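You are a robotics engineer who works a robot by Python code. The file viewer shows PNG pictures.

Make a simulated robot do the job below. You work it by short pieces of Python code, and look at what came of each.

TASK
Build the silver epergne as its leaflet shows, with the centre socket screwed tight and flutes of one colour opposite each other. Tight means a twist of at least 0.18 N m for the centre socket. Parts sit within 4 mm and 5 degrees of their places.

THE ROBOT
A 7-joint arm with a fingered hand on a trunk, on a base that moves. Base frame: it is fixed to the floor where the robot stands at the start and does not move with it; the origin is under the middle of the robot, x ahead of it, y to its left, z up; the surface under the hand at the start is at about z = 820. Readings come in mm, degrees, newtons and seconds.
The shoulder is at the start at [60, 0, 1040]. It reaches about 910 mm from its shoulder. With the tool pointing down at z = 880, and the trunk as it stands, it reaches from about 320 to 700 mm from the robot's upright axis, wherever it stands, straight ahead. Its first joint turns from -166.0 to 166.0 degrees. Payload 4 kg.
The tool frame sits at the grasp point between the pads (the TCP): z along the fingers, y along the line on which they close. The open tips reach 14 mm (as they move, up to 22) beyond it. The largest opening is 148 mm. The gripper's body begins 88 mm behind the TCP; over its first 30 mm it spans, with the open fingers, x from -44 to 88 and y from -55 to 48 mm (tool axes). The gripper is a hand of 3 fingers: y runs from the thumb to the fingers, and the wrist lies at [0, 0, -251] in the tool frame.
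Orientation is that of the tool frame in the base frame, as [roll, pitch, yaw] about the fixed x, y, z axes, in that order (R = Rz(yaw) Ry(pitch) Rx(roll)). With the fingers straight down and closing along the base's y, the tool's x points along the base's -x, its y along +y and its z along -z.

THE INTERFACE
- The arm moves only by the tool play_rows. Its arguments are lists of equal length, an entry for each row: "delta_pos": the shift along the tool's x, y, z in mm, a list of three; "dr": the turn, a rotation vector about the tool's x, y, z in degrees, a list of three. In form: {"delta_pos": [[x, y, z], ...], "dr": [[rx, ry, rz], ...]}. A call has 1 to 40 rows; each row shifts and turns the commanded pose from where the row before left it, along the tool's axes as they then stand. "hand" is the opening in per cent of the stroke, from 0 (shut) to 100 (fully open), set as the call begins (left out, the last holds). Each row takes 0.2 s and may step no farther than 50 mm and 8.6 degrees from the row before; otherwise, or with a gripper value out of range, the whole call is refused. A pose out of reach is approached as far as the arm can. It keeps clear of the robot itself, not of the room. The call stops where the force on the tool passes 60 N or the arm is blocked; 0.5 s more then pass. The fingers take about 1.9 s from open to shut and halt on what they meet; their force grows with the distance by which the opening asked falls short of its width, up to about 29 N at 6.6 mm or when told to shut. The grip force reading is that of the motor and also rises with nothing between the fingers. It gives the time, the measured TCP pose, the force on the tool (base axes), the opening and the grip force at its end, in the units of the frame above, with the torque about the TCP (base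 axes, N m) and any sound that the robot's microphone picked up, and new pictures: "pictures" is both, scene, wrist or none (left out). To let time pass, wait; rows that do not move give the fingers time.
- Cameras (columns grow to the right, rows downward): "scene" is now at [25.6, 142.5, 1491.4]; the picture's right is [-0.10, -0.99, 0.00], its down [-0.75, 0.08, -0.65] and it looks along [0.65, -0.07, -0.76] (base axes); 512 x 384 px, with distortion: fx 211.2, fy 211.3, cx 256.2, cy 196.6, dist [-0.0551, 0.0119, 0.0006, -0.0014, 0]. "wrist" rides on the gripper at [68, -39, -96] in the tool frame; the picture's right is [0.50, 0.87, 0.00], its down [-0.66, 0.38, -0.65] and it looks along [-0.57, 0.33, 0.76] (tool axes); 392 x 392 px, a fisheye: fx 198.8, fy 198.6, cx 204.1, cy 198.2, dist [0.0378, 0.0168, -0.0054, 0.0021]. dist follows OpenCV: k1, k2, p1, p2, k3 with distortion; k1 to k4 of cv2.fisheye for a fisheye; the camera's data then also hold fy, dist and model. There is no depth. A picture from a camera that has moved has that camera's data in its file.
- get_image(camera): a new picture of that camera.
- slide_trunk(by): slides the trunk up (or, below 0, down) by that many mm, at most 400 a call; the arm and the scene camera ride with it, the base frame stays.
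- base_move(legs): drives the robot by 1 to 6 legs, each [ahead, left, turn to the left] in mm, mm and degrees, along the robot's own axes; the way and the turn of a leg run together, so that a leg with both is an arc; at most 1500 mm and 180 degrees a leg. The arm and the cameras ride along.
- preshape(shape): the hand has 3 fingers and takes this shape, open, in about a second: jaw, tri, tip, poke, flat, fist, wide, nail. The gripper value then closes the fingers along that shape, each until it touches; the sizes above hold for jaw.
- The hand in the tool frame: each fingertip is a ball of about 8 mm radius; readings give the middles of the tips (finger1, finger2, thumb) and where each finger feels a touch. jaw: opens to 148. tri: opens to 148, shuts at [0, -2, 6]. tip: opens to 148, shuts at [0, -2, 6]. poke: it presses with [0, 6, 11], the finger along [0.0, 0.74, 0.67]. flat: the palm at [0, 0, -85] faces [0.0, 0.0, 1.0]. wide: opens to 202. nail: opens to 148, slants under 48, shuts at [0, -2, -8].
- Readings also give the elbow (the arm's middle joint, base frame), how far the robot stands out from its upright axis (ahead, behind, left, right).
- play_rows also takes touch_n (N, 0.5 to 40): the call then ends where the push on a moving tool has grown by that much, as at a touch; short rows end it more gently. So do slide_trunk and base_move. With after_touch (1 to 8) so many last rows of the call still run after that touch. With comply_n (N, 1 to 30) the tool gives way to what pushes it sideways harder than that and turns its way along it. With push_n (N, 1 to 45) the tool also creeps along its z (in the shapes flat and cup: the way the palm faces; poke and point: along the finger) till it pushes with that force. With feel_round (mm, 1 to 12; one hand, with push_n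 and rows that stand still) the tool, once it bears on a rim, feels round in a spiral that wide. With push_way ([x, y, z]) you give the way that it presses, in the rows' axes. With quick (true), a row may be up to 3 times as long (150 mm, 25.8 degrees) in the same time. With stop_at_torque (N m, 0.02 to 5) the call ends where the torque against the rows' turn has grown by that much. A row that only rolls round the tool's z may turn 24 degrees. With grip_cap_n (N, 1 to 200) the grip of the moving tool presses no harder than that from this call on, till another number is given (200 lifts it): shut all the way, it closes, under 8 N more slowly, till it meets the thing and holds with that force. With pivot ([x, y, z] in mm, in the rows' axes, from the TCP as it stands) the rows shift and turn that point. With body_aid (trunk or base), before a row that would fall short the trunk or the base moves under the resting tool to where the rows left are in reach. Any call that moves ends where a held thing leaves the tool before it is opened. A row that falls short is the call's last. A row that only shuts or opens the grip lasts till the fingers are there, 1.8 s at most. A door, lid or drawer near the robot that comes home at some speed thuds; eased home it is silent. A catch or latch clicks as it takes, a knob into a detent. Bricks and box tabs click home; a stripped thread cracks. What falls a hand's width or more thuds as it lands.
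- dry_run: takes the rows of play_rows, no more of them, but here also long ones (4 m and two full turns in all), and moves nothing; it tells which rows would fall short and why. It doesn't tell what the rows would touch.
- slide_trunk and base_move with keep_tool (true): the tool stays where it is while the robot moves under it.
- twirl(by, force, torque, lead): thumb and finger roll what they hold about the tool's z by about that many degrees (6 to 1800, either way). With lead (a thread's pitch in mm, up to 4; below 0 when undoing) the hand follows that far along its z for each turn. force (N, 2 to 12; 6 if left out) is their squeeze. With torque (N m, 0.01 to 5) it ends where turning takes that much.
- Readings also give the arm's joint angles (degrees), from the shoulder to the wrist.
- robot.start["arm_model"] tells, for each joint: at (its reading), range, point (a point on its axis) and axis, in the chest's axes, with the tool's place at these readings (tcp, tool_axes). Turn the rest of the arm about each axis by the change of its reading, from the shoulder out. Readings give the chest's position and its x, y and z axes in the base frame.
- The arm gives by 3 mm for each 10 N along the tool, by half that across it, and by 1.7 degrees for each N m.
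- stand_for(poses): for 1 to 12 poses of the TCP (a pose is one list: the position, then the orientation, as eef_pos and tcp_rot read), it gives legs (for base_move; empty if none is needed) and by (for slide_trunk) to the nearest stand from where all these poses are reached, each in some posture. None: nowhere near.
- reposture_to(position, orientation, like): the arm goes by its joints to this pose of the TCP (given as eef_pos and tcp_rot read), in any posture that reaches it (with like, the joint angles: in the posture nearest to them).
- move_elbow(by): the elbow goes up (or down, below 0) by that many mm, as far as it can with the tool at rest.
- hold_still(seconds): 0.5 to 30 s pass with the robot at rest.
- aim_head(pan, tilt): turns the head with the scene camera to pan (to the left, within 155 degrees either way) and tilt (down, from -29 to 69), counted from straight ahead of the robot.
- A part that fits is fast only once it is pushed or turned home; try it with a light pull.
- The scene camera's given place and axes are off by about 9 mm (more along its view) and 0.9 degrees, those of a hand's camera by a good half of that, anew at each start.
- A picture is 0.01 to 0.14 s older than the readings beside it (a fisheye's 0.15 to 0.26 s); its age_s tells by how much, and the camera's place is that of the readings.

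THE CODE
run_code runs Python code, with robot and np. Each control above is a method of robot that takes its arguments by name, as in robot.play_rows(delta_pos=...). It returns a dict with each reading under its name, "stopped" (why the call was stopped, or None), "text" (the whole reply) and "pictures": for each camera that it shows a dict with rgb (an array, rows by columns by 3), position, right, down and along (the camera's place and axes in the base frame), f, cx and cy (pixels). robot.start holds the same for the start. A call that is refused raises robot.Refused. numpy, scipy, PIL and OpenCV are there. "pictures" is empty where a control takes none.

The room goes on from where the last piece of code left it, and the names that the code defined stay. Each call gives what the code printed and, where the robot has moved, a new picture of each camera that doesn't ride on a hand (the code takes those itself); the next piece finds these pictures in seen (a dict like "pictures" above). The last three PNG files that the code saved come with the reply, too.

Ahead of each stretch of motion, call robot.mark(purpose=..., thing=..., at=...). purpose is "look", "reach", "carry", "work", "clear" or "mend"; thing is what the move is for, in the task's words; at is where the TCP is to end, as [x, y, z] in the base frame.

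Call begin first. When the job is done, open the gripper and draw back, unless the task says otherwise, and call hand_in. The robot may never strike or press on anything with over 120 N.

Request:
begin()

```text
The code runs in /workdir/runs/start0.
time: 0.0
eef_pos: [414.1, 93.9, 1122.5]
tcp_rot: [-179.9, 0.0, 179.9]
wrist_force: [-0.1, 0.1, 0.3]
moment: [0.01, -0.01, 0.0]
finger_gap: 148.1
gripper_force: 0.1
shape: jaw
fingertips: [[71.1, 41.2, 6.5], [-70.9, 40.6, 4.8], [0.2, -82.5, 5.8]]
joint angles: [-1.2, 0.8, 13.9, 96.3, -0.2, 82.9, -74.8]
elbow: [100.9, 14.4, 1377.2]
trunk travel left (down, up): [-475.0, 115.0]
robot x, y, heading: [-1.3, -1.2, 0.2]
stands out: [497.0, 285.0, 327.0, 261.0]
chest position: [-0.3, -0.8, 1039.9]
chest axes: [[1.0, 0.0, 0.0], [0.0, 1.0, -0.0001], [0.0, 0.0001, 1.0]]
head pan, tilt: [-5.7, 49.3]
at 0 s; pictures: scene
```

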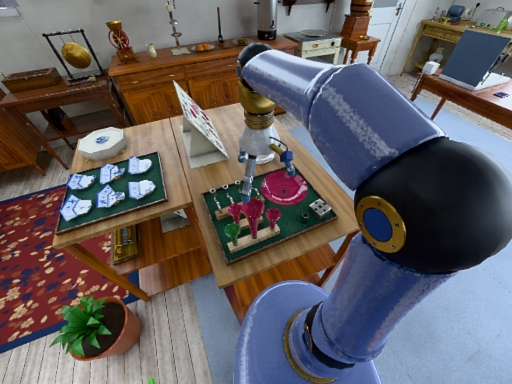

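```python
from PIL import Image
import cv2, json
print({k:v for k,v in robot.start.items() if k not in('pictures','text')})
def save(p,name,scale=2,crop=None):
    im=Image.fromarray(p['rgb'])
    if crop: im=im.crop(crop)
    im=im.resize((int(im.width*scale),int(im.height*scale)),Image.LANCZOS); im.save(name)
s=robot.get_image(camera='scene')
print(s.keys())
S0=s['pictures']['scene']
print({k:v for k,v in S0.items() if k!='rgb'})
w=robot.get_image(camera='wrist'); W0=w['pictures']['wrist']
print({k:v for k,v in W0.items() if k!='rgb'})
save(S0,'s0.png',5,(160,70,350,280))
save(W0,'w0.png',3)
```

```text
{'stopped': None, 'time': 0.0, 'eef_pos': [414.1, 93.9, 1122.5], 'tcp_rot': [-179.9, 0.0, 179.9], 'wrist_force': [-0.1, 0.1, 0.3], 'moment': [0.01, -0.01, 0.0], 'finger_gap': 148.1, 'gripper_force': 0.1, 'shape': 'jaw', 'fingertips': [[71.1, 41.2, 6.5], [-70.9, 40.6, 4.8], [0.2, -82.5, 5.8]], 'joint angles': [-1.2, 0.8, 13.9, 96.3, -0.2, 82.9, -74.8], 'elbow': [100.9, 14.4, 1377.2], 'trunk travel left (down, up)': [-475.0, 115.0], 'robot x, y, heading': [-1.3, -1.2, 0.2], 'stands out': [497.0, 285.0, 327.0, 261.0], 'chest position': [-0.3, -0.8, 1039.9], 'chest axes': [[1.0, 0.0, 0.0], [0.0, 1.0, -0.0001], [0.0, 0.0001, 1.0]], 'head pan, tilt': [-5.7, 49.3], 'arm_model': {'at': [-1.25, 0.77, 13.88, 96.3, -0.19, 82.95, -74.85], 'range': [[-164.0, 164.0], [-84.0, 118.0], [-147.0, 147.0], [2.0, 147.0], [-164.0, 164.0], [-115.0, 115.0], [-172.0, 172.0]], 'point': [[60.0, -0.1, -161.7], [60.0, -0.1, 0.2], [61.3, -0.1, 101.2], [99.8, 9.5, 336.3], [203.3, 37.4, 359.8], [413.9, 94.4, 332.8], [413.9, 94.4, 262.8]], 'axis': [[0.0, 0.0001, -1.0], [-0.0217, 0.9998, 0.0001], [0.0135, 0.0002, 0.9999], [-0.2609, 0.9654, 0.0033], [0.958, 0.2593, -0.1227], [-0.2613, 0.9653, 0.0], [0.0001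, 0.0, -1.0]], 'slides': [False, False, False, False, False, False, False], 'tcp': [413.9, 94.4, 82.2], 'tool_axes': [[-1.0, 0.0, -0.0001], [0.0, 1.0, 0.0], [0.0001, 0.0, -1.0]]}}
dict_keys(['stopped', 'text', 'taken', 'pictures'])
{'position': array([  25.6,  142.5, 1491.4]), 'right': array([-9.98e-02, -9.95e-01,  1.00e-04]), 'down': array([-0.7539,  0.0756, -0.6526]), 'along': array([ 0.6493, -0.0652, -0.7577]), 'f': 211.2, 'cx': 256.2, 'cy': 196.6, 'fy': 211.3, 'dist': array([-0.0551,  0.0119,  0.0006, -0.0014,  0.    ]), 'model': 'radial', 'age_s': 0.027}
{'position': array([ 345.6,   55.7, 1218.1]), 'right': array([-0.5004,  0.8658, -0.0016]), 'down': array([0.6545, 0.3794, 0.6539]), 'along': array([ 0.5668,  0.3262, -0.7566]), 'f': 198.8, 'cx': 204.1, 'cy': 198.2, 'fy': 198.6, 'dist': array([ 0.0378,  0.0168, -0.0054,  0.0021]), 'model': 'fisheye', 'age_s': 0.202}
at 0 s; pictures: s0.png, w0.png
```

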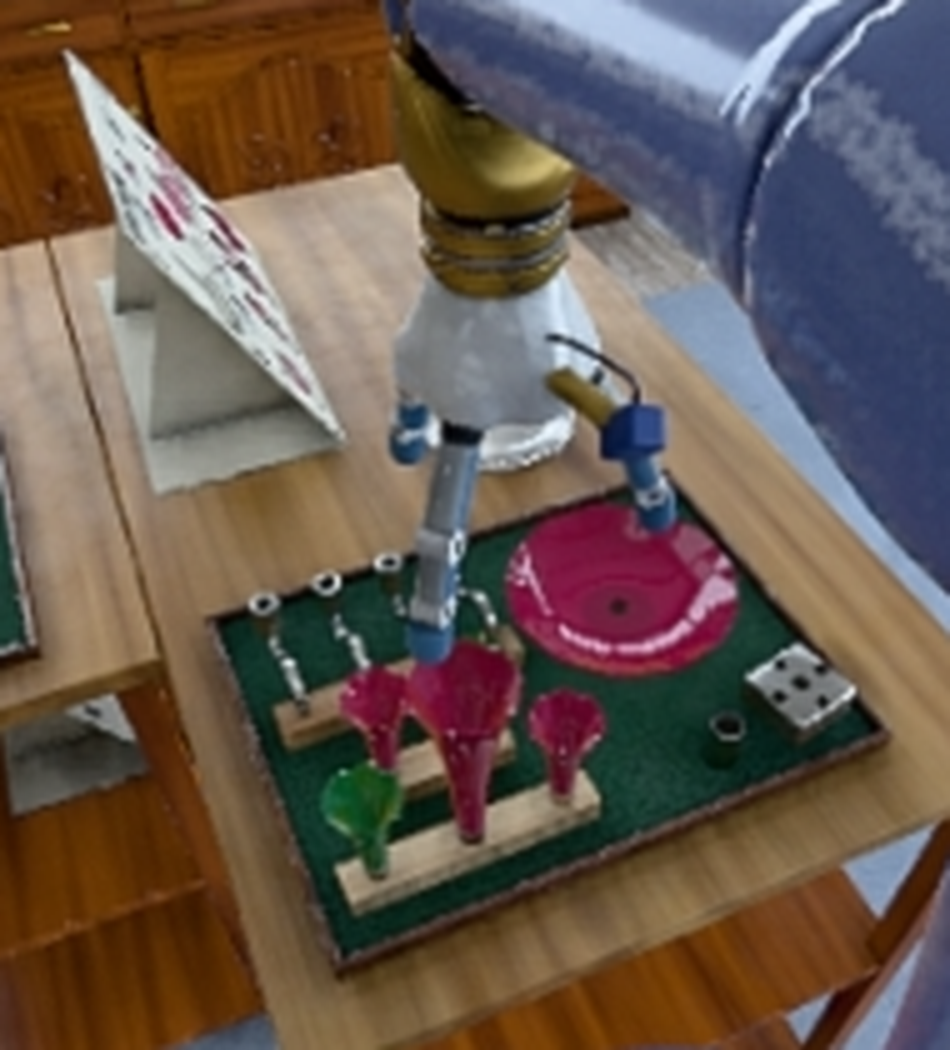

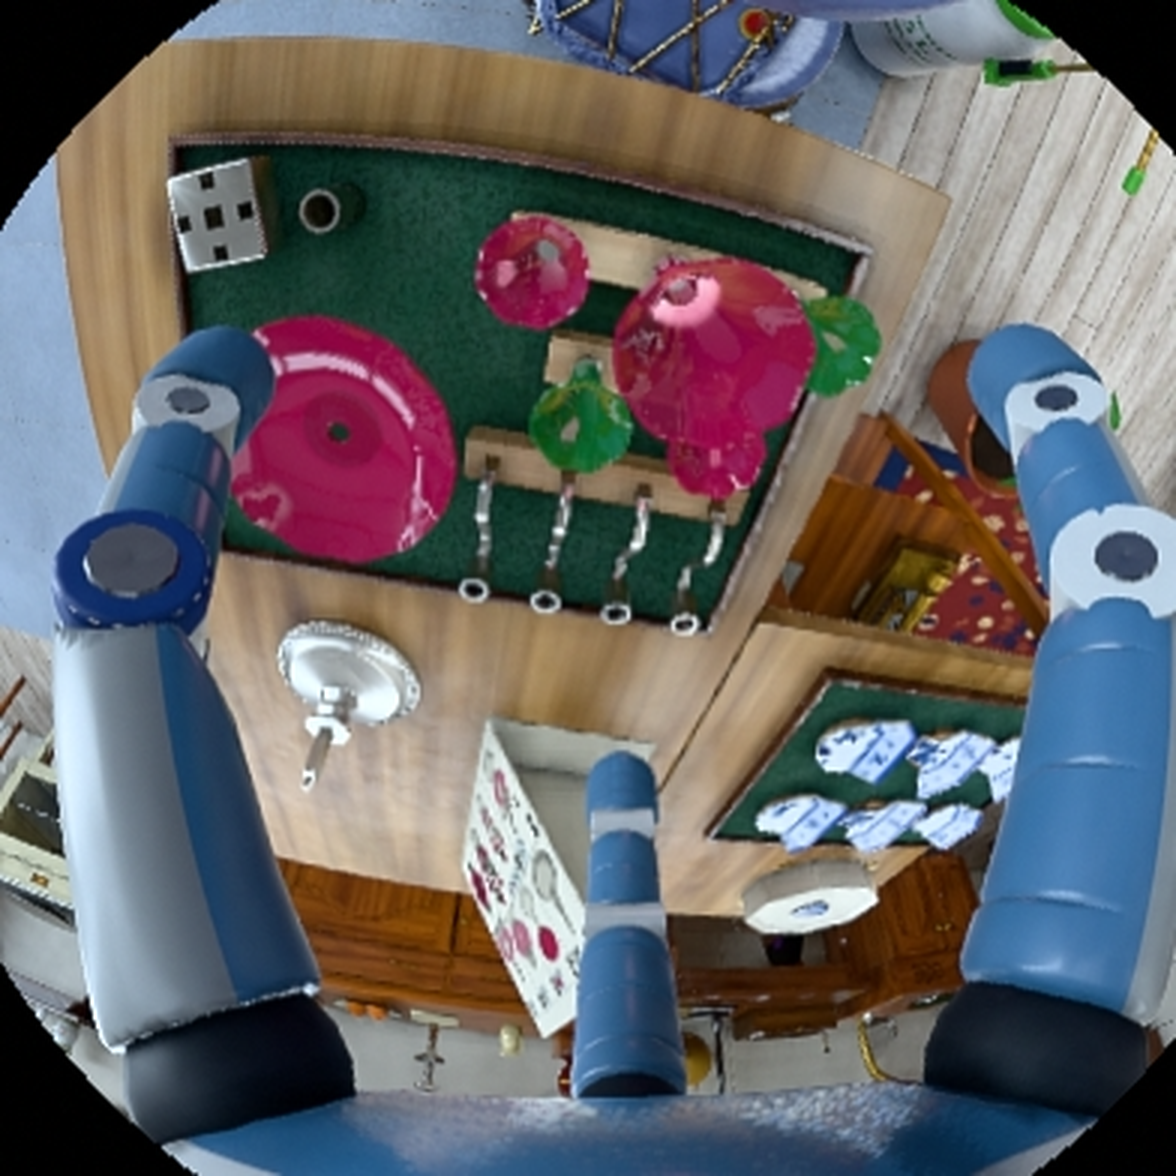

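```python
from scipy.spatial.transform import Rotation as Ro
np.set_printoptions(precision=1,suppress=True,linewidth=150)
def Kof(p): return np.array([[p['f'],0,p['cx']],[0,p['fy'],p['cy']],[0,0,1.]])
def Rof(p):
    M=np.array([p['right'],p['down'],p['along']],float).T
    u,_,vt=np.linalg.svd(M); return u@vt
def ray(p,uv):
    uv=np.array(uv,float).reshape(-1,1,2)
    if p['model']=='fisheye':
        x=(uv[:,0,0]-p['cx'])/p['f']; y=(uv[:,0,1]-p['cy'])/p['fy']
        td=np.hypot(x,y)+1e-12; th=td.copy(); k=p['dist']
        for i in range(30):
            th=td/(1+k[0]*th**2+k[1]*th**4+k[2]*th**6+k[3]*th**8)
        d=np.stack([np.sin(th)*x/td,np.sin(th)*y/td,np.cos(th)],1)
    else:
        n=cv2.undistortPoints(uv,Kof(p),np.array(p['dist'],float))[:,0]
        d=np.c_[n,np.ones(len(n))]; d/=np.linalg.norm(d,axis=1)[:,None]
    return (d@Rof(p).T).squeeze()
def proj(p,X):
    X=np.array(X,float).reshape(-1,3); c=(X-p['position'])@Rof(p)
    if p['model']=='fisheye':
        r=np.hypot(c[:,0],c[:,1])+1e-12; th=np.arctan2(r,c[:,2]); k=p['dist']
        td=th*(1+k[0]*th**2+k[1]*th**4+k[2]*th**6+k[3]*th**8)
        return np.stack([p['f']*td*c[:,0]/r+p['cx'],p['fy']*td*c[:,1]/r+p['cy']],1).squeeze()
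    return cv2.projectPoints(c,np.zeros(3),np.zeros(3),Kof(p),np.array(p['dist'],float))[0][:,0].squeeze()
def onz(p,uv,z):
    d=ray(p,uv).reshape(-1,3); t=(z-p['position'][2])/d[:,2]
    return (p['position']+d*t[:,None]).squeeze()
def tri(*obs):
    A=np.zeros((3,3));b=np.zeros(3);L=[]
    for p,uv in obs:
        d=ray(p,uv);M=np.eye(3)-np.outer(d,d);A+=M;b+=M@p['position'];L.append((M,p['position']))
    X=np.linalg.solve(A,b); return X,np.array([np.linalg.norm(M@(X-o)) for M,o in L])
sc=lambda x,y:(160+(x+.5)/5-.5,70+(y+.5)/5-.5)
wc=lambda x,y:((x+.5)/3-.5,(y+.5)/3-.5)
pairs={'trayNL':((338,968),(868,250)),'trayNR':((888,737),(172,140)),'trayFL':((210,619),(712,632)),
'hubtop':((801,683),(212,216)),'sock':((727,725),(319,210)),'dishhole':((619,606),(338,432)),
'cup4':((263,602),(684,624)),'cup3':((326,582),(616,612)),'cup2':((388,564),(545,600)),
'redR':((568,720),(531,270)),'big':((466,688),(714,350)),'greenL':((362,798),(832,345)),'redL':((378,695),(716,455)),
'leafTopNear':((66,50),(548,1035)),'leafBotNear':((345,438),(490,720)),'leafbaseNL':((158,492),(655,745))}
for k,(a,b) in pairs.items():
    print(k,*tri((S0,sc(*a)),(W0,wc(*b))))
print(onz(W0,wc(350,675),820), onz(W0,wc(465,865),820),onz(W0,wc(490,720),820))
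print('table corners',onz(S0,[(221,289),(359,228),(241,102),(169,118)],820))
```

```text
trayNL [305.3 206.2 856.2] [0.5 0.5]
trayNR [ 431.9 -192.5  869.8] [0.6 0.6]
trayFL [610.2 305.6 855.3] [0.4 0.4]
hubtop [ 450.2 -121.2  919.4] [0.2 0.2]
sock [429.8 -66.9 906.6] [1.2 1.2]
dishhole [561.3 -19.5 888.4] [2.5 2.5]
cup4 [586.3 255.6 894.7] [0.6 0.6]
cup3 [605.2 207.4 891. ] [1.4 1.4]
cup2 [626.5 158.3 884.6] [1.4 1.4]
redR [400.3  50.3 967.6] [2.2 2.2]
big [ 381.   114.3 1031. ] [2.3 2.3]
greenL [361.4 178.9 959.9] [1.5 1.5]
redL [437.6 167.  958.3] [1.5 1.5]
leafTopNear [1202.4  447.8 1087.2] [5.1 5.1]
leafBotNear [853.9 195.2 834.5] [1.2 1.2]
leafbaseNL [799.3 371.6 832.9] [1.9 1.9]
[883.4  39.1 820. ] [1281.2  310.6  820. ] [871.  200.3 820. ]
table corners [[ 239.3  229.5  820. ]
 [ 407.  -285.7  820. ]
 [1475.8  102.8  820. ]
 [1308.2  567.   820. ]]
at 0 s; pictures: none, as the robot has not moved
```

```python
robot.mark(purpose='look',thing='floor at the right side of the table',at=[414,94,1122])
r=robot.aim_head(pan=-60,tilt=45)
S1=r['pictures']['scene']; print(r['text'])
save(S1,'s1.png',2.5)
save(S0,'s0full.png',2.5)
```

```text
time: 1.6
eef_pos: [414.1, 93.9, 1122.5]
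tcp_rot: [-179.9, 0.0, 179.9]
wrist_force: [0.9, -0.2, 0.0]
moment: [0.04, 0.0, 0.01]
finger_gap: 148.1
gripper_force: 0.1
shape: jaw
fingertips: [[71.1, 41.2, 6.5], [-70.9, 40.6, 4.8], [0.2, -82.5, 5.8]]
joint angles: [-1.2, 0.8, 13.9, 96.3, -0.2, 82.9, -74.9]
elbow: [100.9, 14.4, 1377.2]
trunk travel left (down, up): [-475.0, 115.0]
robot x, y, heading: [-1.3, -1.2, 0.2]
stands out: [497.0, 285.0, 343.0, 261.0]
chest position: [-0.3, -0.8, 1039.9]
chest axes: [[1.0, 0.0, 0.0], [0.0, 1.0, -0.0001], [0.0, 0.0001, 1.0]]
head pan, tilt: [-60.0, 45.0]
at 2 s; pictures: scene, s1.png, s0full.png
```

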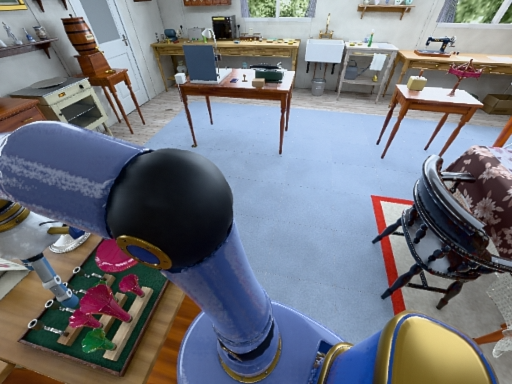

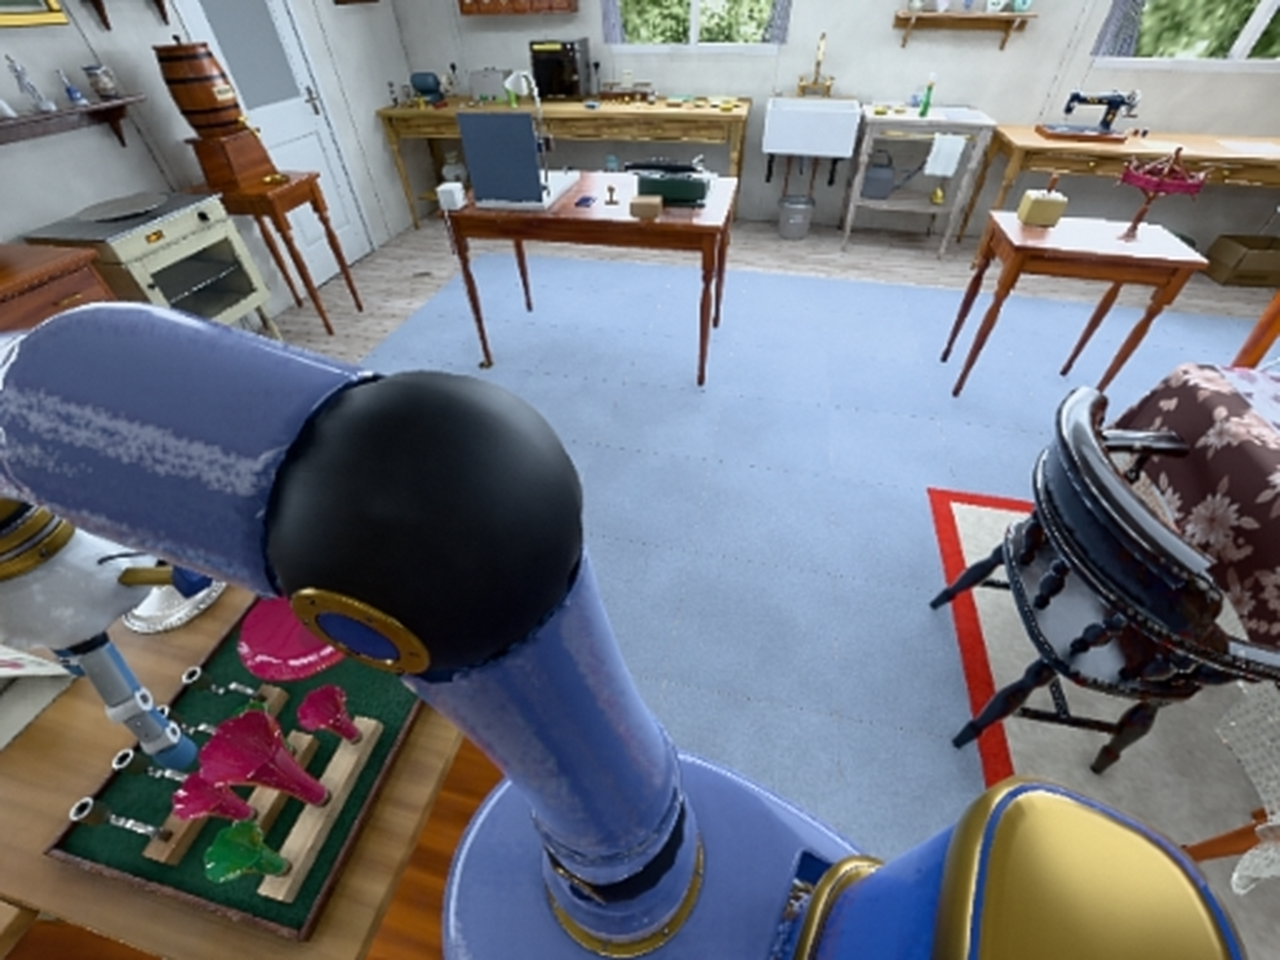

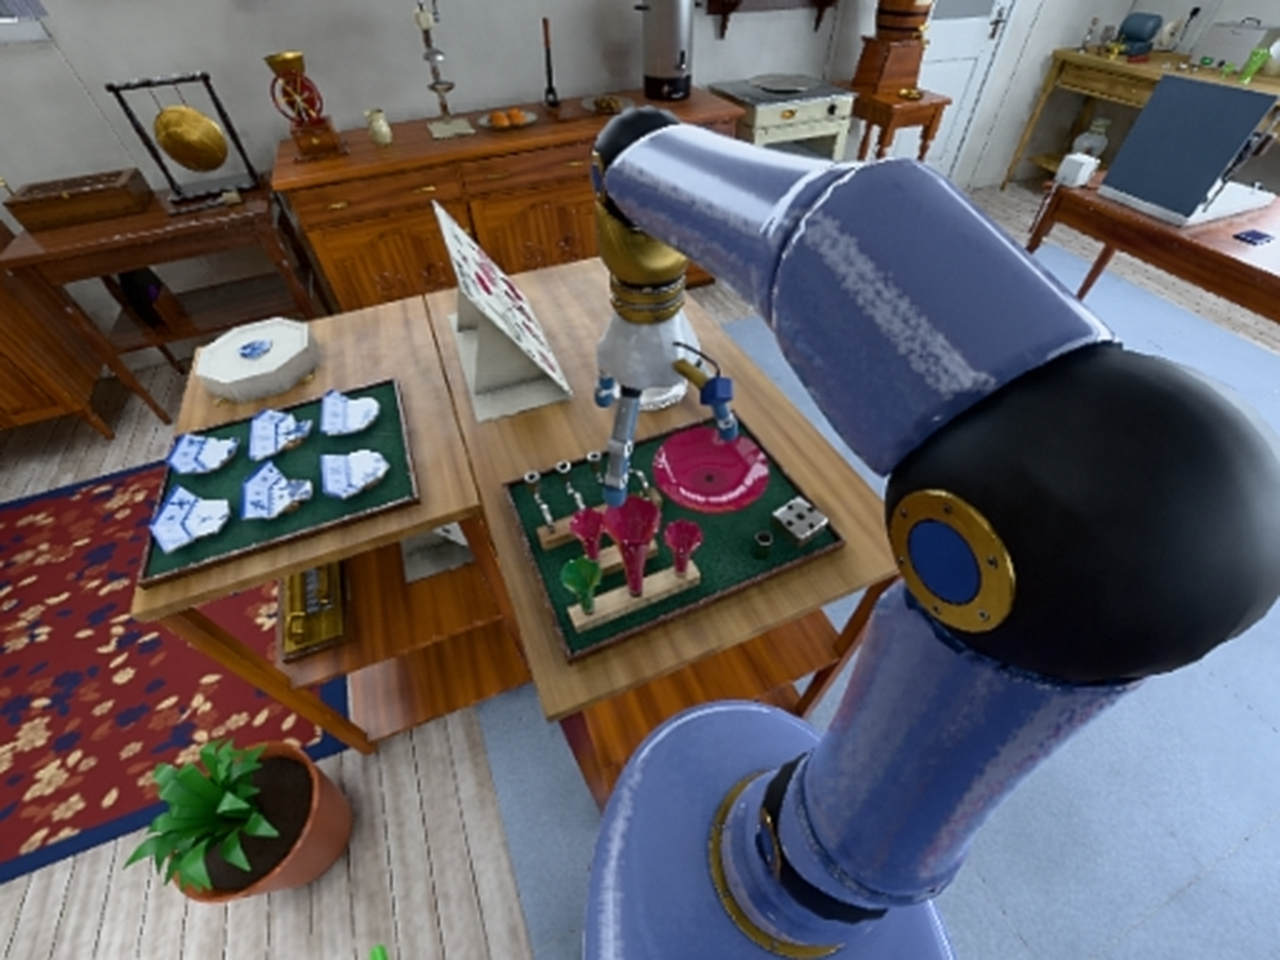

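```python
f=lambda x,y:((x+.5)/2.5-.5,(y+.5)/2.5-.5)
for n,uv in dict(chair1=(932,607),chair2=(955,743),chair3=(1095,770),desk1=(487,365),desk2=(702,382),stove=(275,340),stand=(330,332)).items():
    print(n,onz(S1,f(*uv),0))
for n,uv in dict(tNL=(549,718),tNR=(897,572),tFR=(603,256),tFL=(424,294),e1=(800,447),e2=(700,340),joint=(480,512)).items():
    print(n,onz(S0,f(*uv),820))
print('plant',onz(S0,f(280,850),100))
print('wrist table corners',onz(W0,[wc(950,197),wc(757,622),wc(60,150),wc(300,40),wc(600,85),wc(100,470)],820))
print('tray',onz(W0,[wc(868,250),wc(172,140),wc(712,632)],835), onz(S0,[sc(338,968),sc(888,737),sc(210,619),sc(668,474)],835))
print('foot S1',onz(S1,[f(125,625),f(160,632),f(200,612),f(225,585)],822))
print('foot W0',onz(W0,[wc(280,650),wc(320,620),wc(390,645),wc(421,690),wc(390,722)],822))
```

```text
chair1 [ -382.  -1240.5     0. ]
chair2 [-514.3 -807.8    0. ]
chair3 [-868.6 -918.5    0. ]
desk1 [ 1924.5 -1641.3     0. ]
desk2 [  862.2 -2063.6     0. ]
stove [ 3218.1 -1242.5     0. ]
stand [ 3004.5 -1463.6     0. ]
tNL [246.1 234.7 820. ]
tNR [ 405.1 -282.8  820. ]
tFR [1474.3  103.6  820. ]
tFL [1317.   566.7  820. ]
e1 [ 680.5 -214.5  820. ]
e2 [1037.5  -92.1  820. ]
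joint [585.  350.8 820. ]
plant [241.2 937.7 100. ]
wrist table corners [[ 236.3  245.2  820. ]
 [ 604.8  359.8  820. ]
 [ 476.4 -328.9  820. ]
 [ 355.8 -156.6  820. ]
 [ 309.2   25.   820. ]
 [ 749.4 -262.6  820. ]]
tray [[ 303.2  215.5  835. ]
 [ 440.2 -216.6  835. ]
 [ 625.5  319.9  835. ]] [[ 314.3  207.8  835. ]
 [ 455.  -211.8  835. ]
 [ 628.4  310.6  835. ]
 [ 771.1 -108.7  835. ]]
foot S1 [[851.5 117.6 822. ]
 [792.   95.7 822. ]
 [773.7  44.8 822. ]
 [788.2  -4.1 822. ]]
foot W0 [[886.4 -41.9 822. ]
 [814.7  -7.4 822. ]
 [809.7  67.1 822. ]
 [860.2 115.9 822. ]
 [938.5 100.2 822. ]]
at 2 s; pictures: none, as the robot has not moved
```

```python
A=np.radians(18); RT=np.array([[np.cos(A),-np.sin(A),0],[np.sin(A),np.cos(A),0],[0,0,1]])
toT=lambda X: np.array(X,float)@RT
toB=lambda X: np.array(X,float)@RT.T
print(toT(onz(S0,[sc(640,302),sc(700,370),sc(760,435),sc(860,550),sc(935,640)],820)))
print(toT(onz(W0,[wc(57,190),wc(70,320),wc(103,470)],820)))
print(toT(onz(W0,[wc(300,40),wc(600,85),wc(850,160),wc(950,197)],820)))
print(toT(onz(S0,[sc(940,815),sc(700,912),sc(400,1035)],820)))
```

```text
[[ 992.2 -478.4  820. ]
 [ 849.  -471.7  820. ]
 [ 729.2 -468.9  820. ]
 [ 553.1 -460.4  820. ]
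 [ 439.  -452.9  820. ]]
[[ 381.  -467.1  820. ]
 [ 486.3 -473.8  820. ]
 [ 631.1 -477.2  820. ]]
[[ 290.  -258.9  820. ]
 [ 301.8  -71.7  820. ]
 [ 304.    86.   820. ]
 [ 300.5  160.2  820. ]]
[[ 300.8 -344.3  820. ]
 [ 307.5 -140.8  820. ]
 [ 311.6   78.2  820. ]]
at 2 s; pictures: none, as the robot has not moved
```

```python
robot.mark(purpose='reach',thing='stand at the right side of the table, facing the leaflet and the epergne foot',at=list(toB([530,-385,1122])))
r=robot.base_move(legs=[[45,-472,17.8],[0,-523,90],[0,-317,0]])
print(r['text'])
print(toT([*r['robot x, y, heading'][:2],0]))
S2=r['pictures']['scene']
```

```text
time: 10.5
eef_pos: [620.7, -206.9, 1122.5]
tcp_rot: [-180.0, 0.0, -71.9]
wrist_force: [-0.3, -0.1, -0.2]
moment: [0.02, -0.02, -0.01]
finger_gap: 148.1
gripper_force: 0.2
shape: jaw
fingertips: [[71.1, 41.2, 6.5], [-70.9, 40.6, 4.8], [0.2, -82.5, 5.8]]
joint angles: [-1.2, 0.8, 13.9, 96.3, -0.2, 82.9, -74.9]
elbow: [795.2, -480.7, 1376.8]
trunk travel left (down, up): [-475.0, 115.0]
robot x, y, heading: [841.0, -571.1, 108.3]
stands out: [497.0, 327.0, 343.0, 323.0]
chest position: [839.5, -571.0, 1040.4]
chest axes: [[-0.3107, 0.9505, 0.0], [-0.9505, -0.3107, -0.0003], [-0.0003, -0.0001, 1.0]]
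head pan, tilt: [-60.0, 45.0]
cut short: leg 2
[ 623.4 -803.     0. ]
at 10 s; pictures: scene
```

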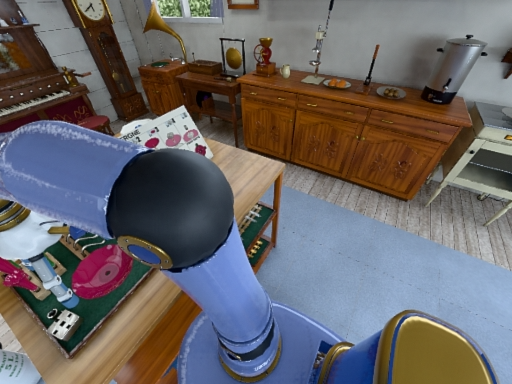

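```python
print(r['stopped'], [k for k in r])
robot.mark(purpose='look',thing='epergne foot, parts and leaflet',at=[621,-207,1122])
r=robot.aim_head(pan=-3,tilt=45)
S3=r['pictures']['scene']
W3=robot.get_image(camera='wrist')['pictures']['wrist']
save(S3,'s3.png',3.5,(100,60,420,320)); save(W3,'w3.png',3)
```

```text
None ['stopped', 'text', 'time', 'eef_pos', 'tcp_rot', 'wrist_force', 'moment', 'finger_gap', 'gripper_force', 'shape', 'fingertips', 'joint angles', 'elbow', 'trunk travel left (down, up)', 'robot x, y, heading', 'stands out', 'chest position', 'chest axes', 'head pan, tilt', 'cut short', 'pictures']
at 12 s; pictures: scene, s3.png, w3.png
```

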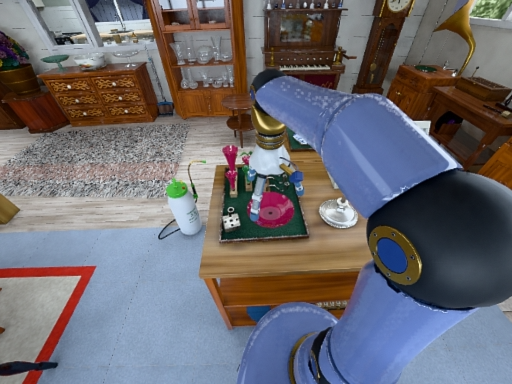

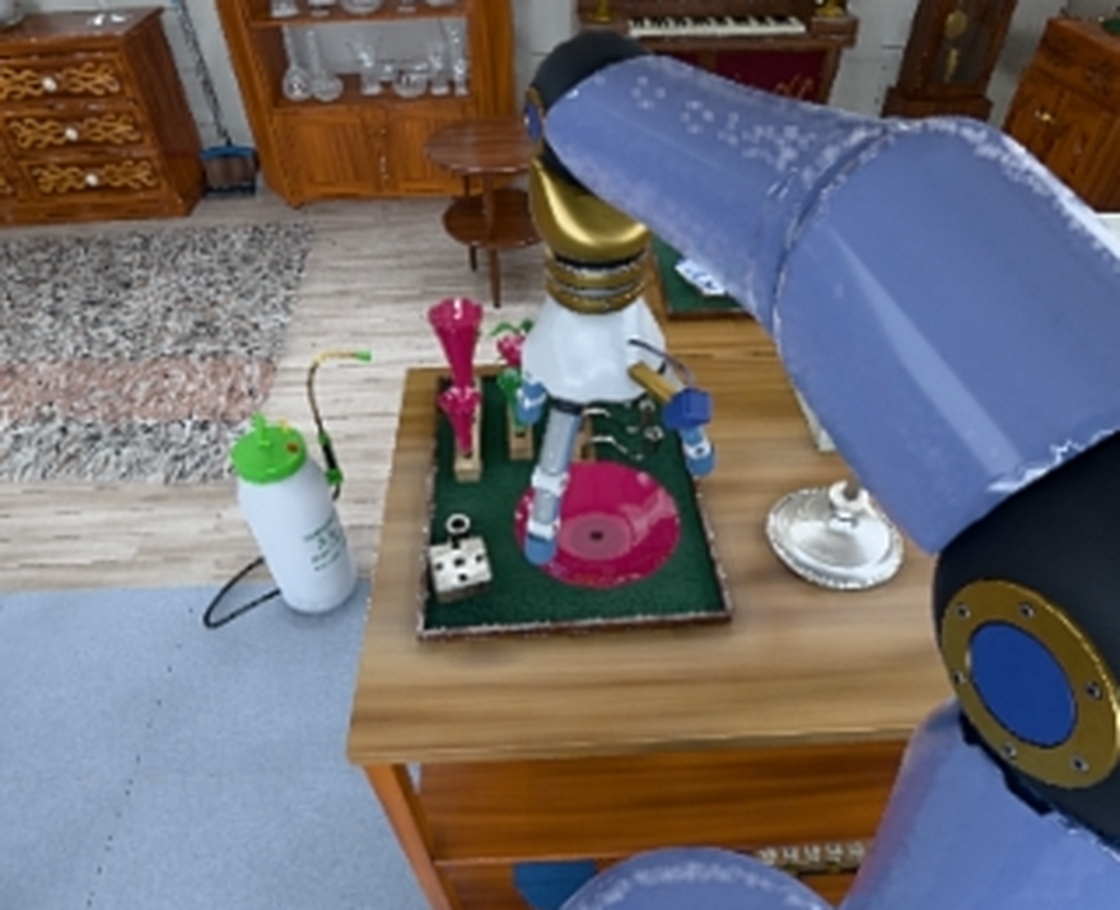

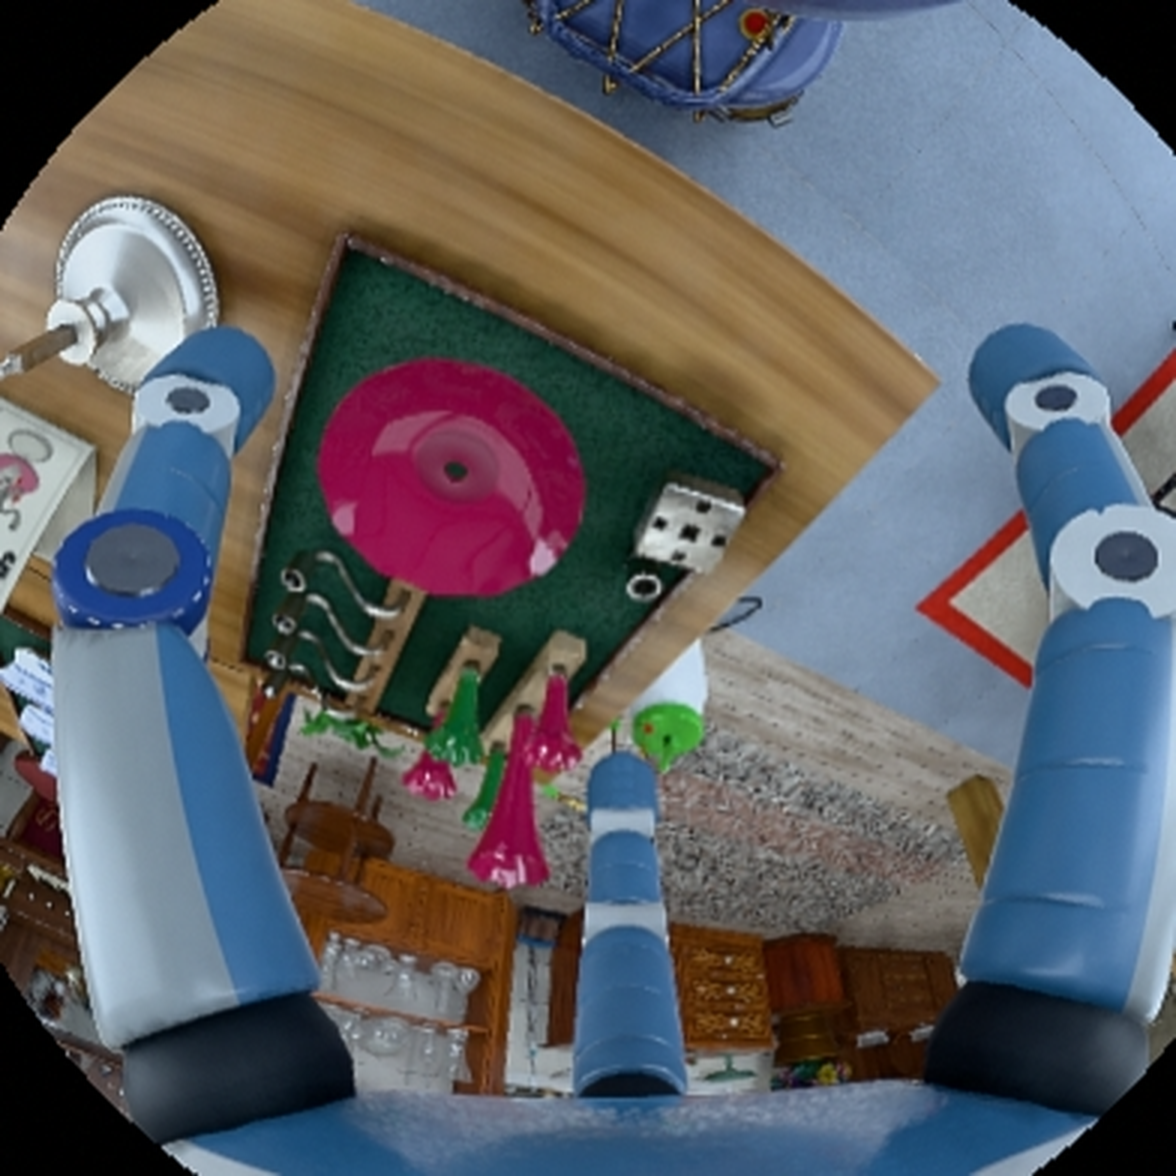

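```python
s3=lambda x,y:(100+(x+.5)/3.5-.5,60+(y+.5)/3.5-.5)
P={'hubtop':[(S0,sc(801,683)),(W0,wc(212,216)),(S3,s3(459,562)),(W3,wc(690,531))],
'sock':[(S0,sc(727,725)),(W0,wc(319,210)),(S3,s3(457,523)),(W3,wc(644,587))],
'dishhole':[(S0,sc(619,606)),(W0,wc(338,432)),(S3,s3(597,535)),(W3,wc(455,469))],
'cup1':[(W0,wc(474,589)),(W3,wc(293,577))],
'cup2':[(S0,sc(388,564)),(W0,wc(545,600)),(W3,wc(286,621))],
'cup3':[(S0,sc(326,582)),(W0,wc(616,612)),(W3,wc(276,659))],
'collar':[(W0,wc(326,731)),(W3,wc(68,331))],
'trayNR':[(S0,sc(888,737)),(W0,wc(172,140)),(S3,s3(419,634)),(W3,wc(782,465))],
'trayFR':[(S0,sc(668,472)),(S3,s3(732,613)),(W3,wc(343,235))],
'tableNR':[(S3,s3(348,757)),(W3,wc(942,381))],
'tableNL':[(S3,s3(407,369)),(W0,wc(950,197))],
'big':[(S0,sc(466,688)),(W0,wc(714,350)),(S3,s3(456,311)),(W3,wc(508,872))],
'redR':[(S0,sc(568,720)),(W0,wc(531,270)),(S3,s3(460,398)),(W3,wc(553,757))],
'leafTF':[(S0,sc(66,50)),(S2,(184,106))],
'leafBN':[(S0,sc(345,438)),(W0,wc(490,720)),(W3,wc(96,445))],
}
for k,o in P.items():
    X,e=tri(*o); print(k,toT(X),e)
save(S2,'s2.png',8,(110,95,230,175))
save(W0,'w0c.png',8,(80,195,155,275))
save(W3,'w3c.png',8,(0,55,130,245))
```

```text
hubtop [ 404.5 -279.4  883.1] [6.2 8.3 3.4 3.4]
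sock [ 400.1 -214.2  872.6] [6.  7.5 2.6 2.9]
dishhole [ 561.6 -215.9  838.5] [4.2 6.4 4.7 4.5]
cup1 [647.6 -96.9 881.9] [1.5 1.5]
cup2 [646.2 -43.1 883.3] [1.2 1.6 0.5]
cup3 [646.8  10.5 884.8] [1.5 2.7 2.1]
collar [ 851.2 -237.4  897.5] [0.8 0.8]
trayNR [ 359.7 -339.4  840.3] [5.1 8.1 4.9 4.9]
trayFR [ 693.7 -339.1  844.7] [2.4 6.1 7.5]
tableNR [ 305.6 -466.   841.7] [2.8 2.8]
tableNL [303.1 165.9 810.4] [3.7 3.7]
big [ 404.1   -8.9 1021.9] [2.3 5.7 3.  1.9]
redR [405.  -80.7 947.7] [4.3 6.  3.1 0.8]
leafTF [1309.4   55.8 1070.6] [3.8 3.8]
leafBN [887.  -80.8 822.2] [2.1 2.3 1.9]
at 12 s; pictures: s2.png, w0c.png, w3c.png
```

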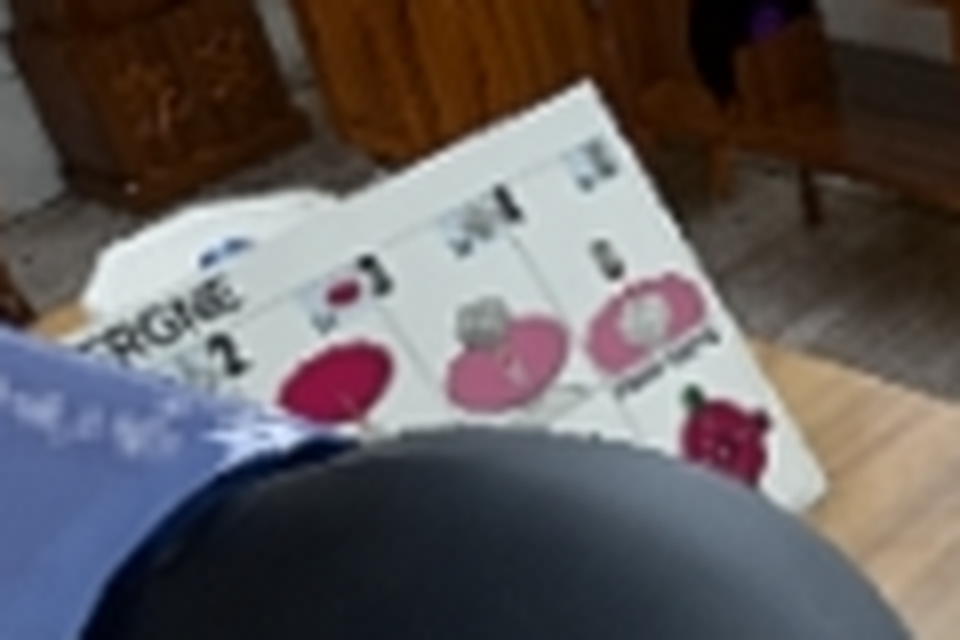

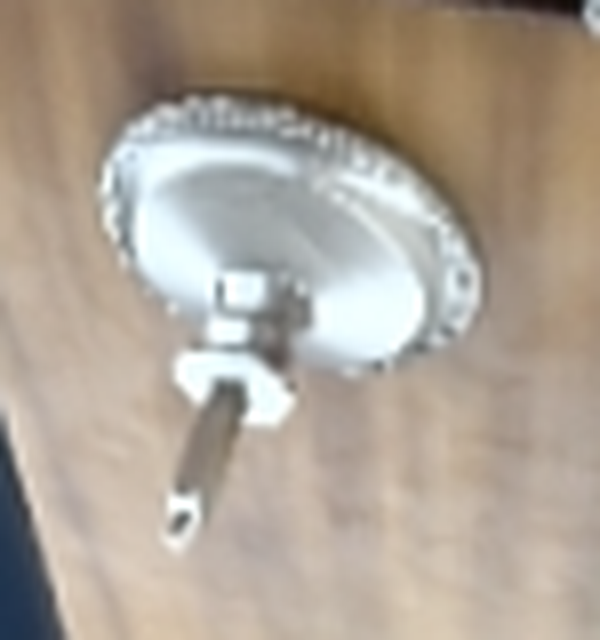

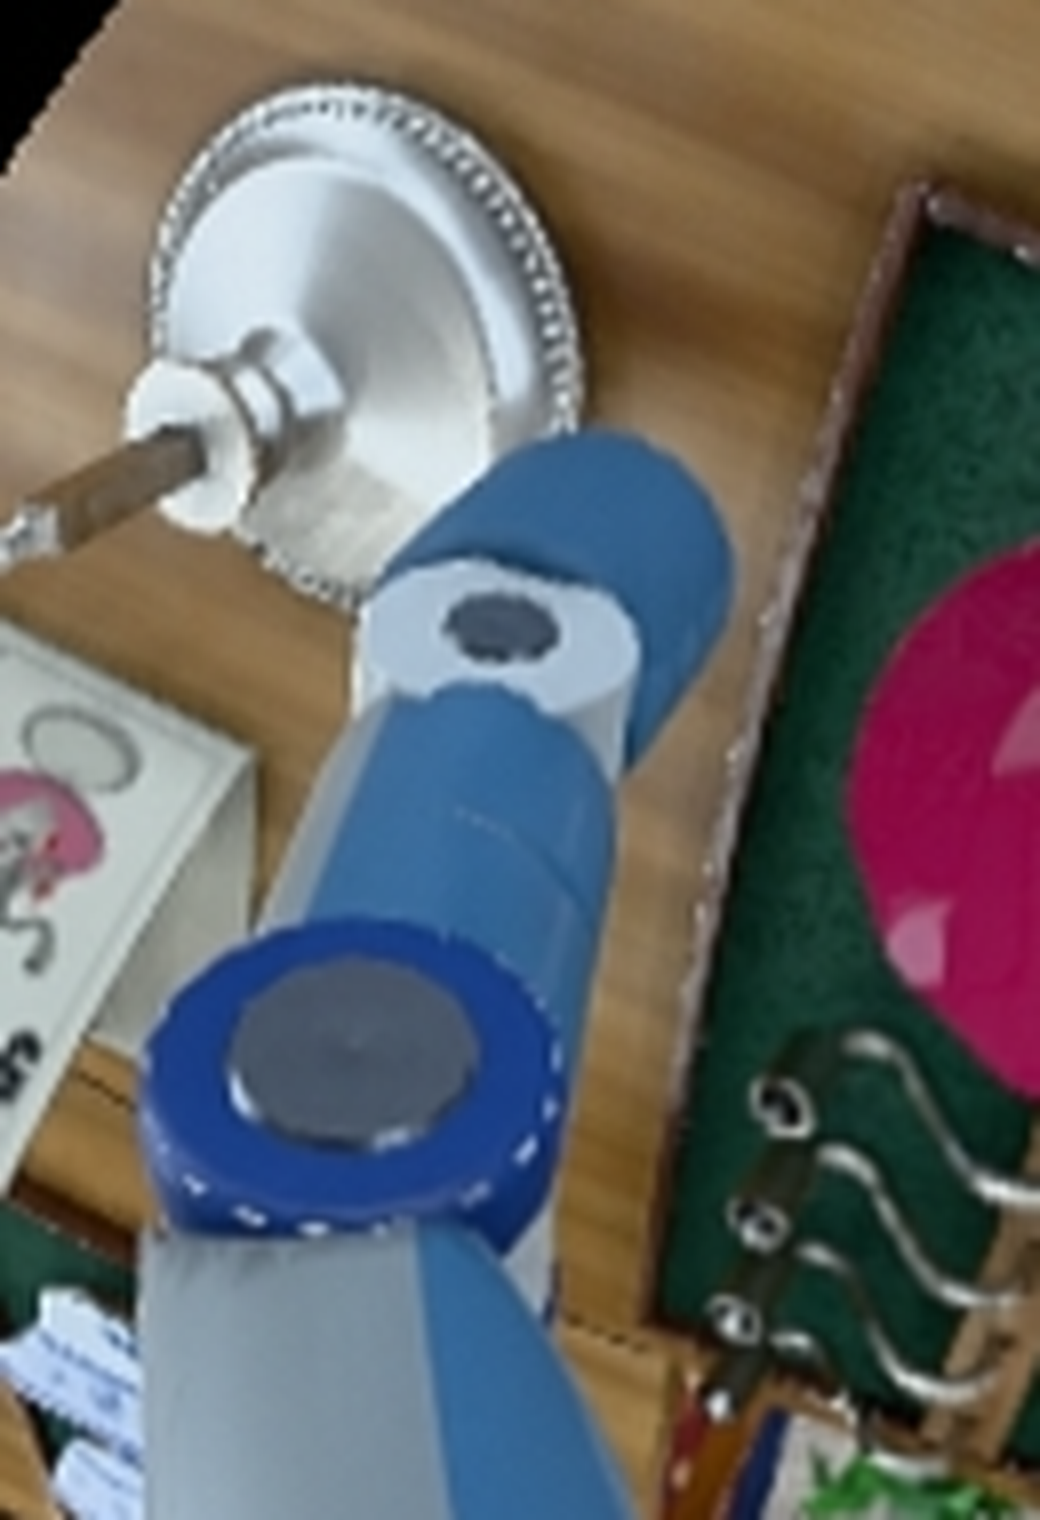

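```python
from scipy.spatial.transform import Slerp
from scipy.optimize import minimize
from scipy import ndimage
last=r
def poseT(r=None):
    r=r or last
    return toT(r['eef_pos']), RT.T@Ro.from_euler('xyz',r['tcp_rot'],degrees=True).as_matrix()
def Rz(a): return Ro.from_euler('z',a,degrees=True).as_matrix()
def Rx(a): return Ro.from_euler('x',a,degrees=True).as_matrix()
def Ry(a): return Ro.from_euler('y',a,degrees=True).as_matrix()
def DOWN(yaw): # yaw: direction of tool y (thumb->fingers) in table axes
    y=np.array([np.cos(np.radians(yaw)),np.sin(np.radians(yaw)),0]); z=np.array([0,0,-1.]); return np.c_[np.cross(y,z),y,z]
def eulB(R): return Ro.from_matrix(RT@R).as_euler('xyz',degrees=True)
def mkrows(wps,start=None,step=40,rstep=7.5,ease=True,smooth=True):
    p0,R0=start or poseT()
    ps=[np.array(p0,float)];Rs=[R0]
    for p,R in wps: ps.append(np.array(p,float)); Rs.append(Rs[-1] if R is None else R)
    cost=[max(np.linalg.norm(ps[i+1]-ps[i])/step,np.degrees(Ro.from_matrix(Rs[i].T@Rs[i+1]).magnitude())/rstep,1e-4) for i in range(len(ps)-1)]
    s=np.r_[0,np.cumsum(cost)]; L=s[-1]
    if ease and L>1.5:
        n=int(np.ceil(L+1.0)); wv=np.ones(n); wv[0]=.55; wv[-1]=.45
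    else:
        n=max(1,int(np.ceil(L-1e-6))); wv=np.ones(n)
    t=np.clip(np.cumsum(wv)/wv.sum()*L,0,L)
    P=np.stack([np.interp(t,s,np.array(ps)[:,i]) for i in range(3)],1)
    Q=Slerp(s,Ro.from_matrix(np.array(Rs)))(t).as_matrix()
    dp=[];dr=[];pp,RR=ps[0],R0
    for p,R in zip(P,Q):
        dp.append([float(x) for x in RR.T@(p-pp)]); dr.append([float(x) for x in Ro.from_matrix(RR.T@R).as_rotvec(degrees=True)]); pp,RR=p,R
    return dp,dr
def show(r):
    p,R=poseT(r)
    print('t',r['time'],'stopped:',r['stopped'],'| pT',p,'z',np.round(R[:,2],3).tolist(),'yaw',round(np.degrees(np.arctan2(R[1,1],R[0,1])),1),'| F_T',toT(r['wrist_force']),'M',np.round(toT(r['moment']),2).tolist(),'gap',r['finger_gap'],'grip',r['gripper_force'])
    std={'stopped','text','time','eef_pos','tcp_rot','wrist_force','moment','finger_gap','gripper_force','elbow','trunk travel left (down, up)','robot x, y, heading','stands out','chest position','chest axes','head pan, tilt','pictures'}
    print('   ',{k:v for k,v in r.items() if k not in std})
def play(dp,dr,**kw):
    global last
    last=robot.play_rows(delta_pos=dp,dr=dr,**kw); show(last); return last
def go(wps,step=40,rstep=7.5,ease=True,hold=0,**kw):
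    dp,dr=mkrows(wps,step=step,rstep=rstep,ease=ease)
    dp+= [[0,0,0]]*hold; dr+=[[0,0,0]]*hold
    assert len(dp)<=40,len(dp)
    return play(dp,dr,**kw)
def dry(wps,start=None,**k):
    dp,dr=mkrows(wps,start=start,**k); d=robot.dry_run(delta_pos=dp,dr=dr); print(len(dp),'rows:',d['text']); return d
def mark(purpose,thing,p): robot.mark(purpose=purpose,thing=thing,at=[float(x) for x in np.round(toB(p),1)])
def wpic():
    p=robot.get_image(camera='wrist')['pictures']['wrist']; p['tool']=poseT(); return p
def spic(): return robot.get_image(camera='scene')['pictures']['scene']
pt,Rt=poseT()
CAMp=Rt.T@(toT(W3['position'])-pt); CAMR=Rt.T@RT.T@Rof(W3)
print(CAMp,np.round(CAMR,3).tolist())
def vcam(p,R):
    M=RT@R@CAMR
    return dict(W3,position=toB(p+R@CAMp),right=M[:,0],down=M[:,1],along=M[:,2])
mask=np.ones((392,392),np.uint8)
for poly in [[(230,322),(278,365),(235,470),(210,640),(320,980),(360,1095),(100,1176),(40,620),(60,530),(140,370)],
             [(620,748),(660,775),(690,1100),(572,1100),(583,775)],
             [(1010,320),(965,370),(1020,520),(1035,630),(960,975),(920,1095),(1176,1176),(1176,500),(1100,365)],
             [(0,1090),(1176,1090),(1176,1176),(0,1176)]]:
    cv2.fillPoly(mask,[np.int32(np.array(poly)/3)],0)
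yy,xx=np.mgrid[:392,:392]; mask[np.hypot(xx-204,yy-198)>228]=0; mask[:2]=0;mask[:,:2]=0;mask[:,-2:]=0
sd=ndimage.distance_transform_edt(mask)-ndimage.distance_transform_edt(1-mask)
LB=np.array([887,-81,824.]);LU=np.array([422,0,0.]);LV=np.array([0,137,247.])
G=np.array([LB+a*LU+b*LV for a in np.linspace(0.03,.97,12) for b in np.linspace(0.03,.9,8)])
def score(x):
    p=x[:3]*100;R=Ro.from_rotvec(x[3:]).as_matrix()@DOWN(180); c=vcam(p,R)
    a=proj(c,toB(G));b=proj(c,toB(G+LU/422));d=proj(c,toB(G+LV/282))
    J=np.stack([b-a,d-a],2); sv=np.linalg.svd(J,compute_uv=False)[:,1]
    m=ndimage.map_coordinates(sd,[a[:,1],a[:,0]],order=1,cval=-50)
    return sv,m,p,R
def cost(x):
    sv,m,p,R=score(x)
    return -np.log(sv).mean()-.5*np.log(sv.min())+.002*(np.minimum(m-4,0)**2).sum()+.08*np.linalg.norm(x[3:])**2+.001*max(0,1040-p[2])**2
res=[]
rng=np.random.default_rng(0)
for i in range(10):
    x0=np.r_[10.5,-2.3,10.8,Ro.from_matrix(Rz(rng.uniform(-60,30))@Rx(rng.uniform(20,60))).as_rotvec()]
    o=minimize(cost,x0,method='Powell',options=dict(maxfev=1500)); sv,m,p,R=score(o.x); res.append((o.fun,p,R))
    print(round(o.fun,2),p,np.round(R[:,2],2).tolist(),np.round(R[:,1],2).tolist(),np.round([sv.min(),sv.mean(),m.min()],2).tolist())
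```

```text
[ 68.4 -38.9 -95. ] [[0.499, -0.655, -0.567], [0.866, 0.378, 0.326], [0.001, -0.654, 0.756]]
1.11 [1084.4 -178.7 1061.3] [0.35, 0.56, -0.75] [-0.94, 0.15, -0.32] [0.43, 0.53, 2.59]
1.15 [1114.6 -180.1 1053.6] [-0.24, 0.5, -0.83] [-0.56, 0.63, 0.54] [0.43, 0.53, 2.88]
1.09 [1096.  -177.6 1050.6] [0.12, 0.47, -0.88] [-0.96, 0.28, 0.01] [0.42, 0.54, 2.8]
1.14 [1077.5 -187.6 1102.8] [0.11, 0.75, -0.66] [-0.97, 0.23, 0.1] [0.42, 0.53, 2.59]
1.1 [1085.2 -170.2 1103.7] [0.09, 0.68, -0.73] [-0.95, 0.28, 0.15] [0.44, 0.54, 2.71]
1.08 [1064.9 -160.9 1063.6] [0.35, 0.64, -0.68] [-0.9, 0.04, -0.43] [0.44, 0.55, 1.35]
1.1 [1065.7 -166.7 1067.9] [0.39, 0.68, -0.62] [-0.86, 0.03, -0.51] [0.44, 0.55, 2.27]
1.07 [1065.7 -163.5 1063.1] [0.35, 0.65, -0.68] [-0.91, 0.05, -0.42] [0.44, 0.55, 3.2]
1.07 [1065.9 -163.7 1063. ] [0.34, 0.65, -0.67] [-0.91, 0.05, -0.42] [0.44, 0.55, 2.95]
1.09 [1104.3 -162.4 1081.6] [-0.02, 0.59, -0.81] [-0.83, 0.44, 0.34] [0.44, 0.55, 2.52]
at 12 s; pictures: none, as the robot has not moved
```

```python
res.sort(key=lambda a:a[0]); _,pL,RL=res[0]
wps=[([800,-300,1110],Slerp([0,1],Ro.from_matrix([Rt,RL]))(0.5).as_matrix()),(pL,RL)]
d=dry(wps)
```

```text
16 rows: every row is in reach
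fingertips at the last pose, as now bent (base frame): [[1062.0, 122.0, 999.0], [996.0, 214.0, 1085.0], [1137.0, 197.0, 1093.0]]
at 12 s; pictures: scene
```

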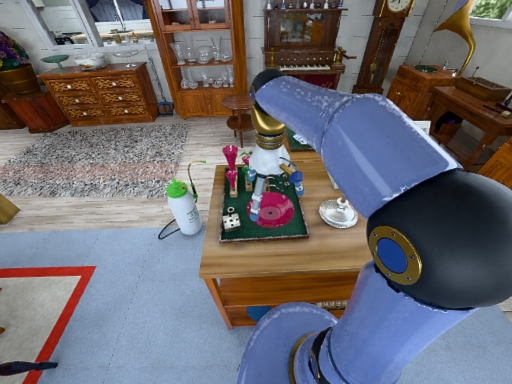

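```python
mark('look','leaflet',pL)
go(wps,step=45)
W4=wpic()
def rect(p,O,U,V,w,h):
    a,b=np.meshgrid(np.linspace(0,1,w),np.linspace(0,1,h))
    X=O+a[...,None]*U+b[...,None]*V
    uv=proj(p,toB(X.reshape(-1,3))).reshape(h,w,2).astype(np.float32)
    return cv2.remap(p['rgb'],uv[...,0],uv[...,1],cv2.INTER_LANCZOS4)
save(W4,'w4.png',3)
Image.fromarray(rect(W4,LB+1.05*LV-.05*LU,1.1*LU,-1.1*LV,1500,1000)).save('leaf.png')
```

```text
t 15.5 stopped: None | pT [1066.8 -164.3 1060.9] z [0.341, 0.65, -0.679] yaw 177.2 | F_T [1.3 0.4 0.1] M [0.02, 0.05, 0.03] gap 148.1 grip 0.0
    {'shape': 'jaw', 'fingertips': [[71.1, 41.2, 6.5], [-70.9, 40.6, 4.8], [0.2, -82.5, 5.8]], 'joint angles': [42.8, 36.3, 3.0, 70.5, 16.9, 28.0, -149.4], "joints allow a turn about the tool's z of": [350.0, -70.0]}
at 15 s; pictures: scene, w4.png, leaf.png
```

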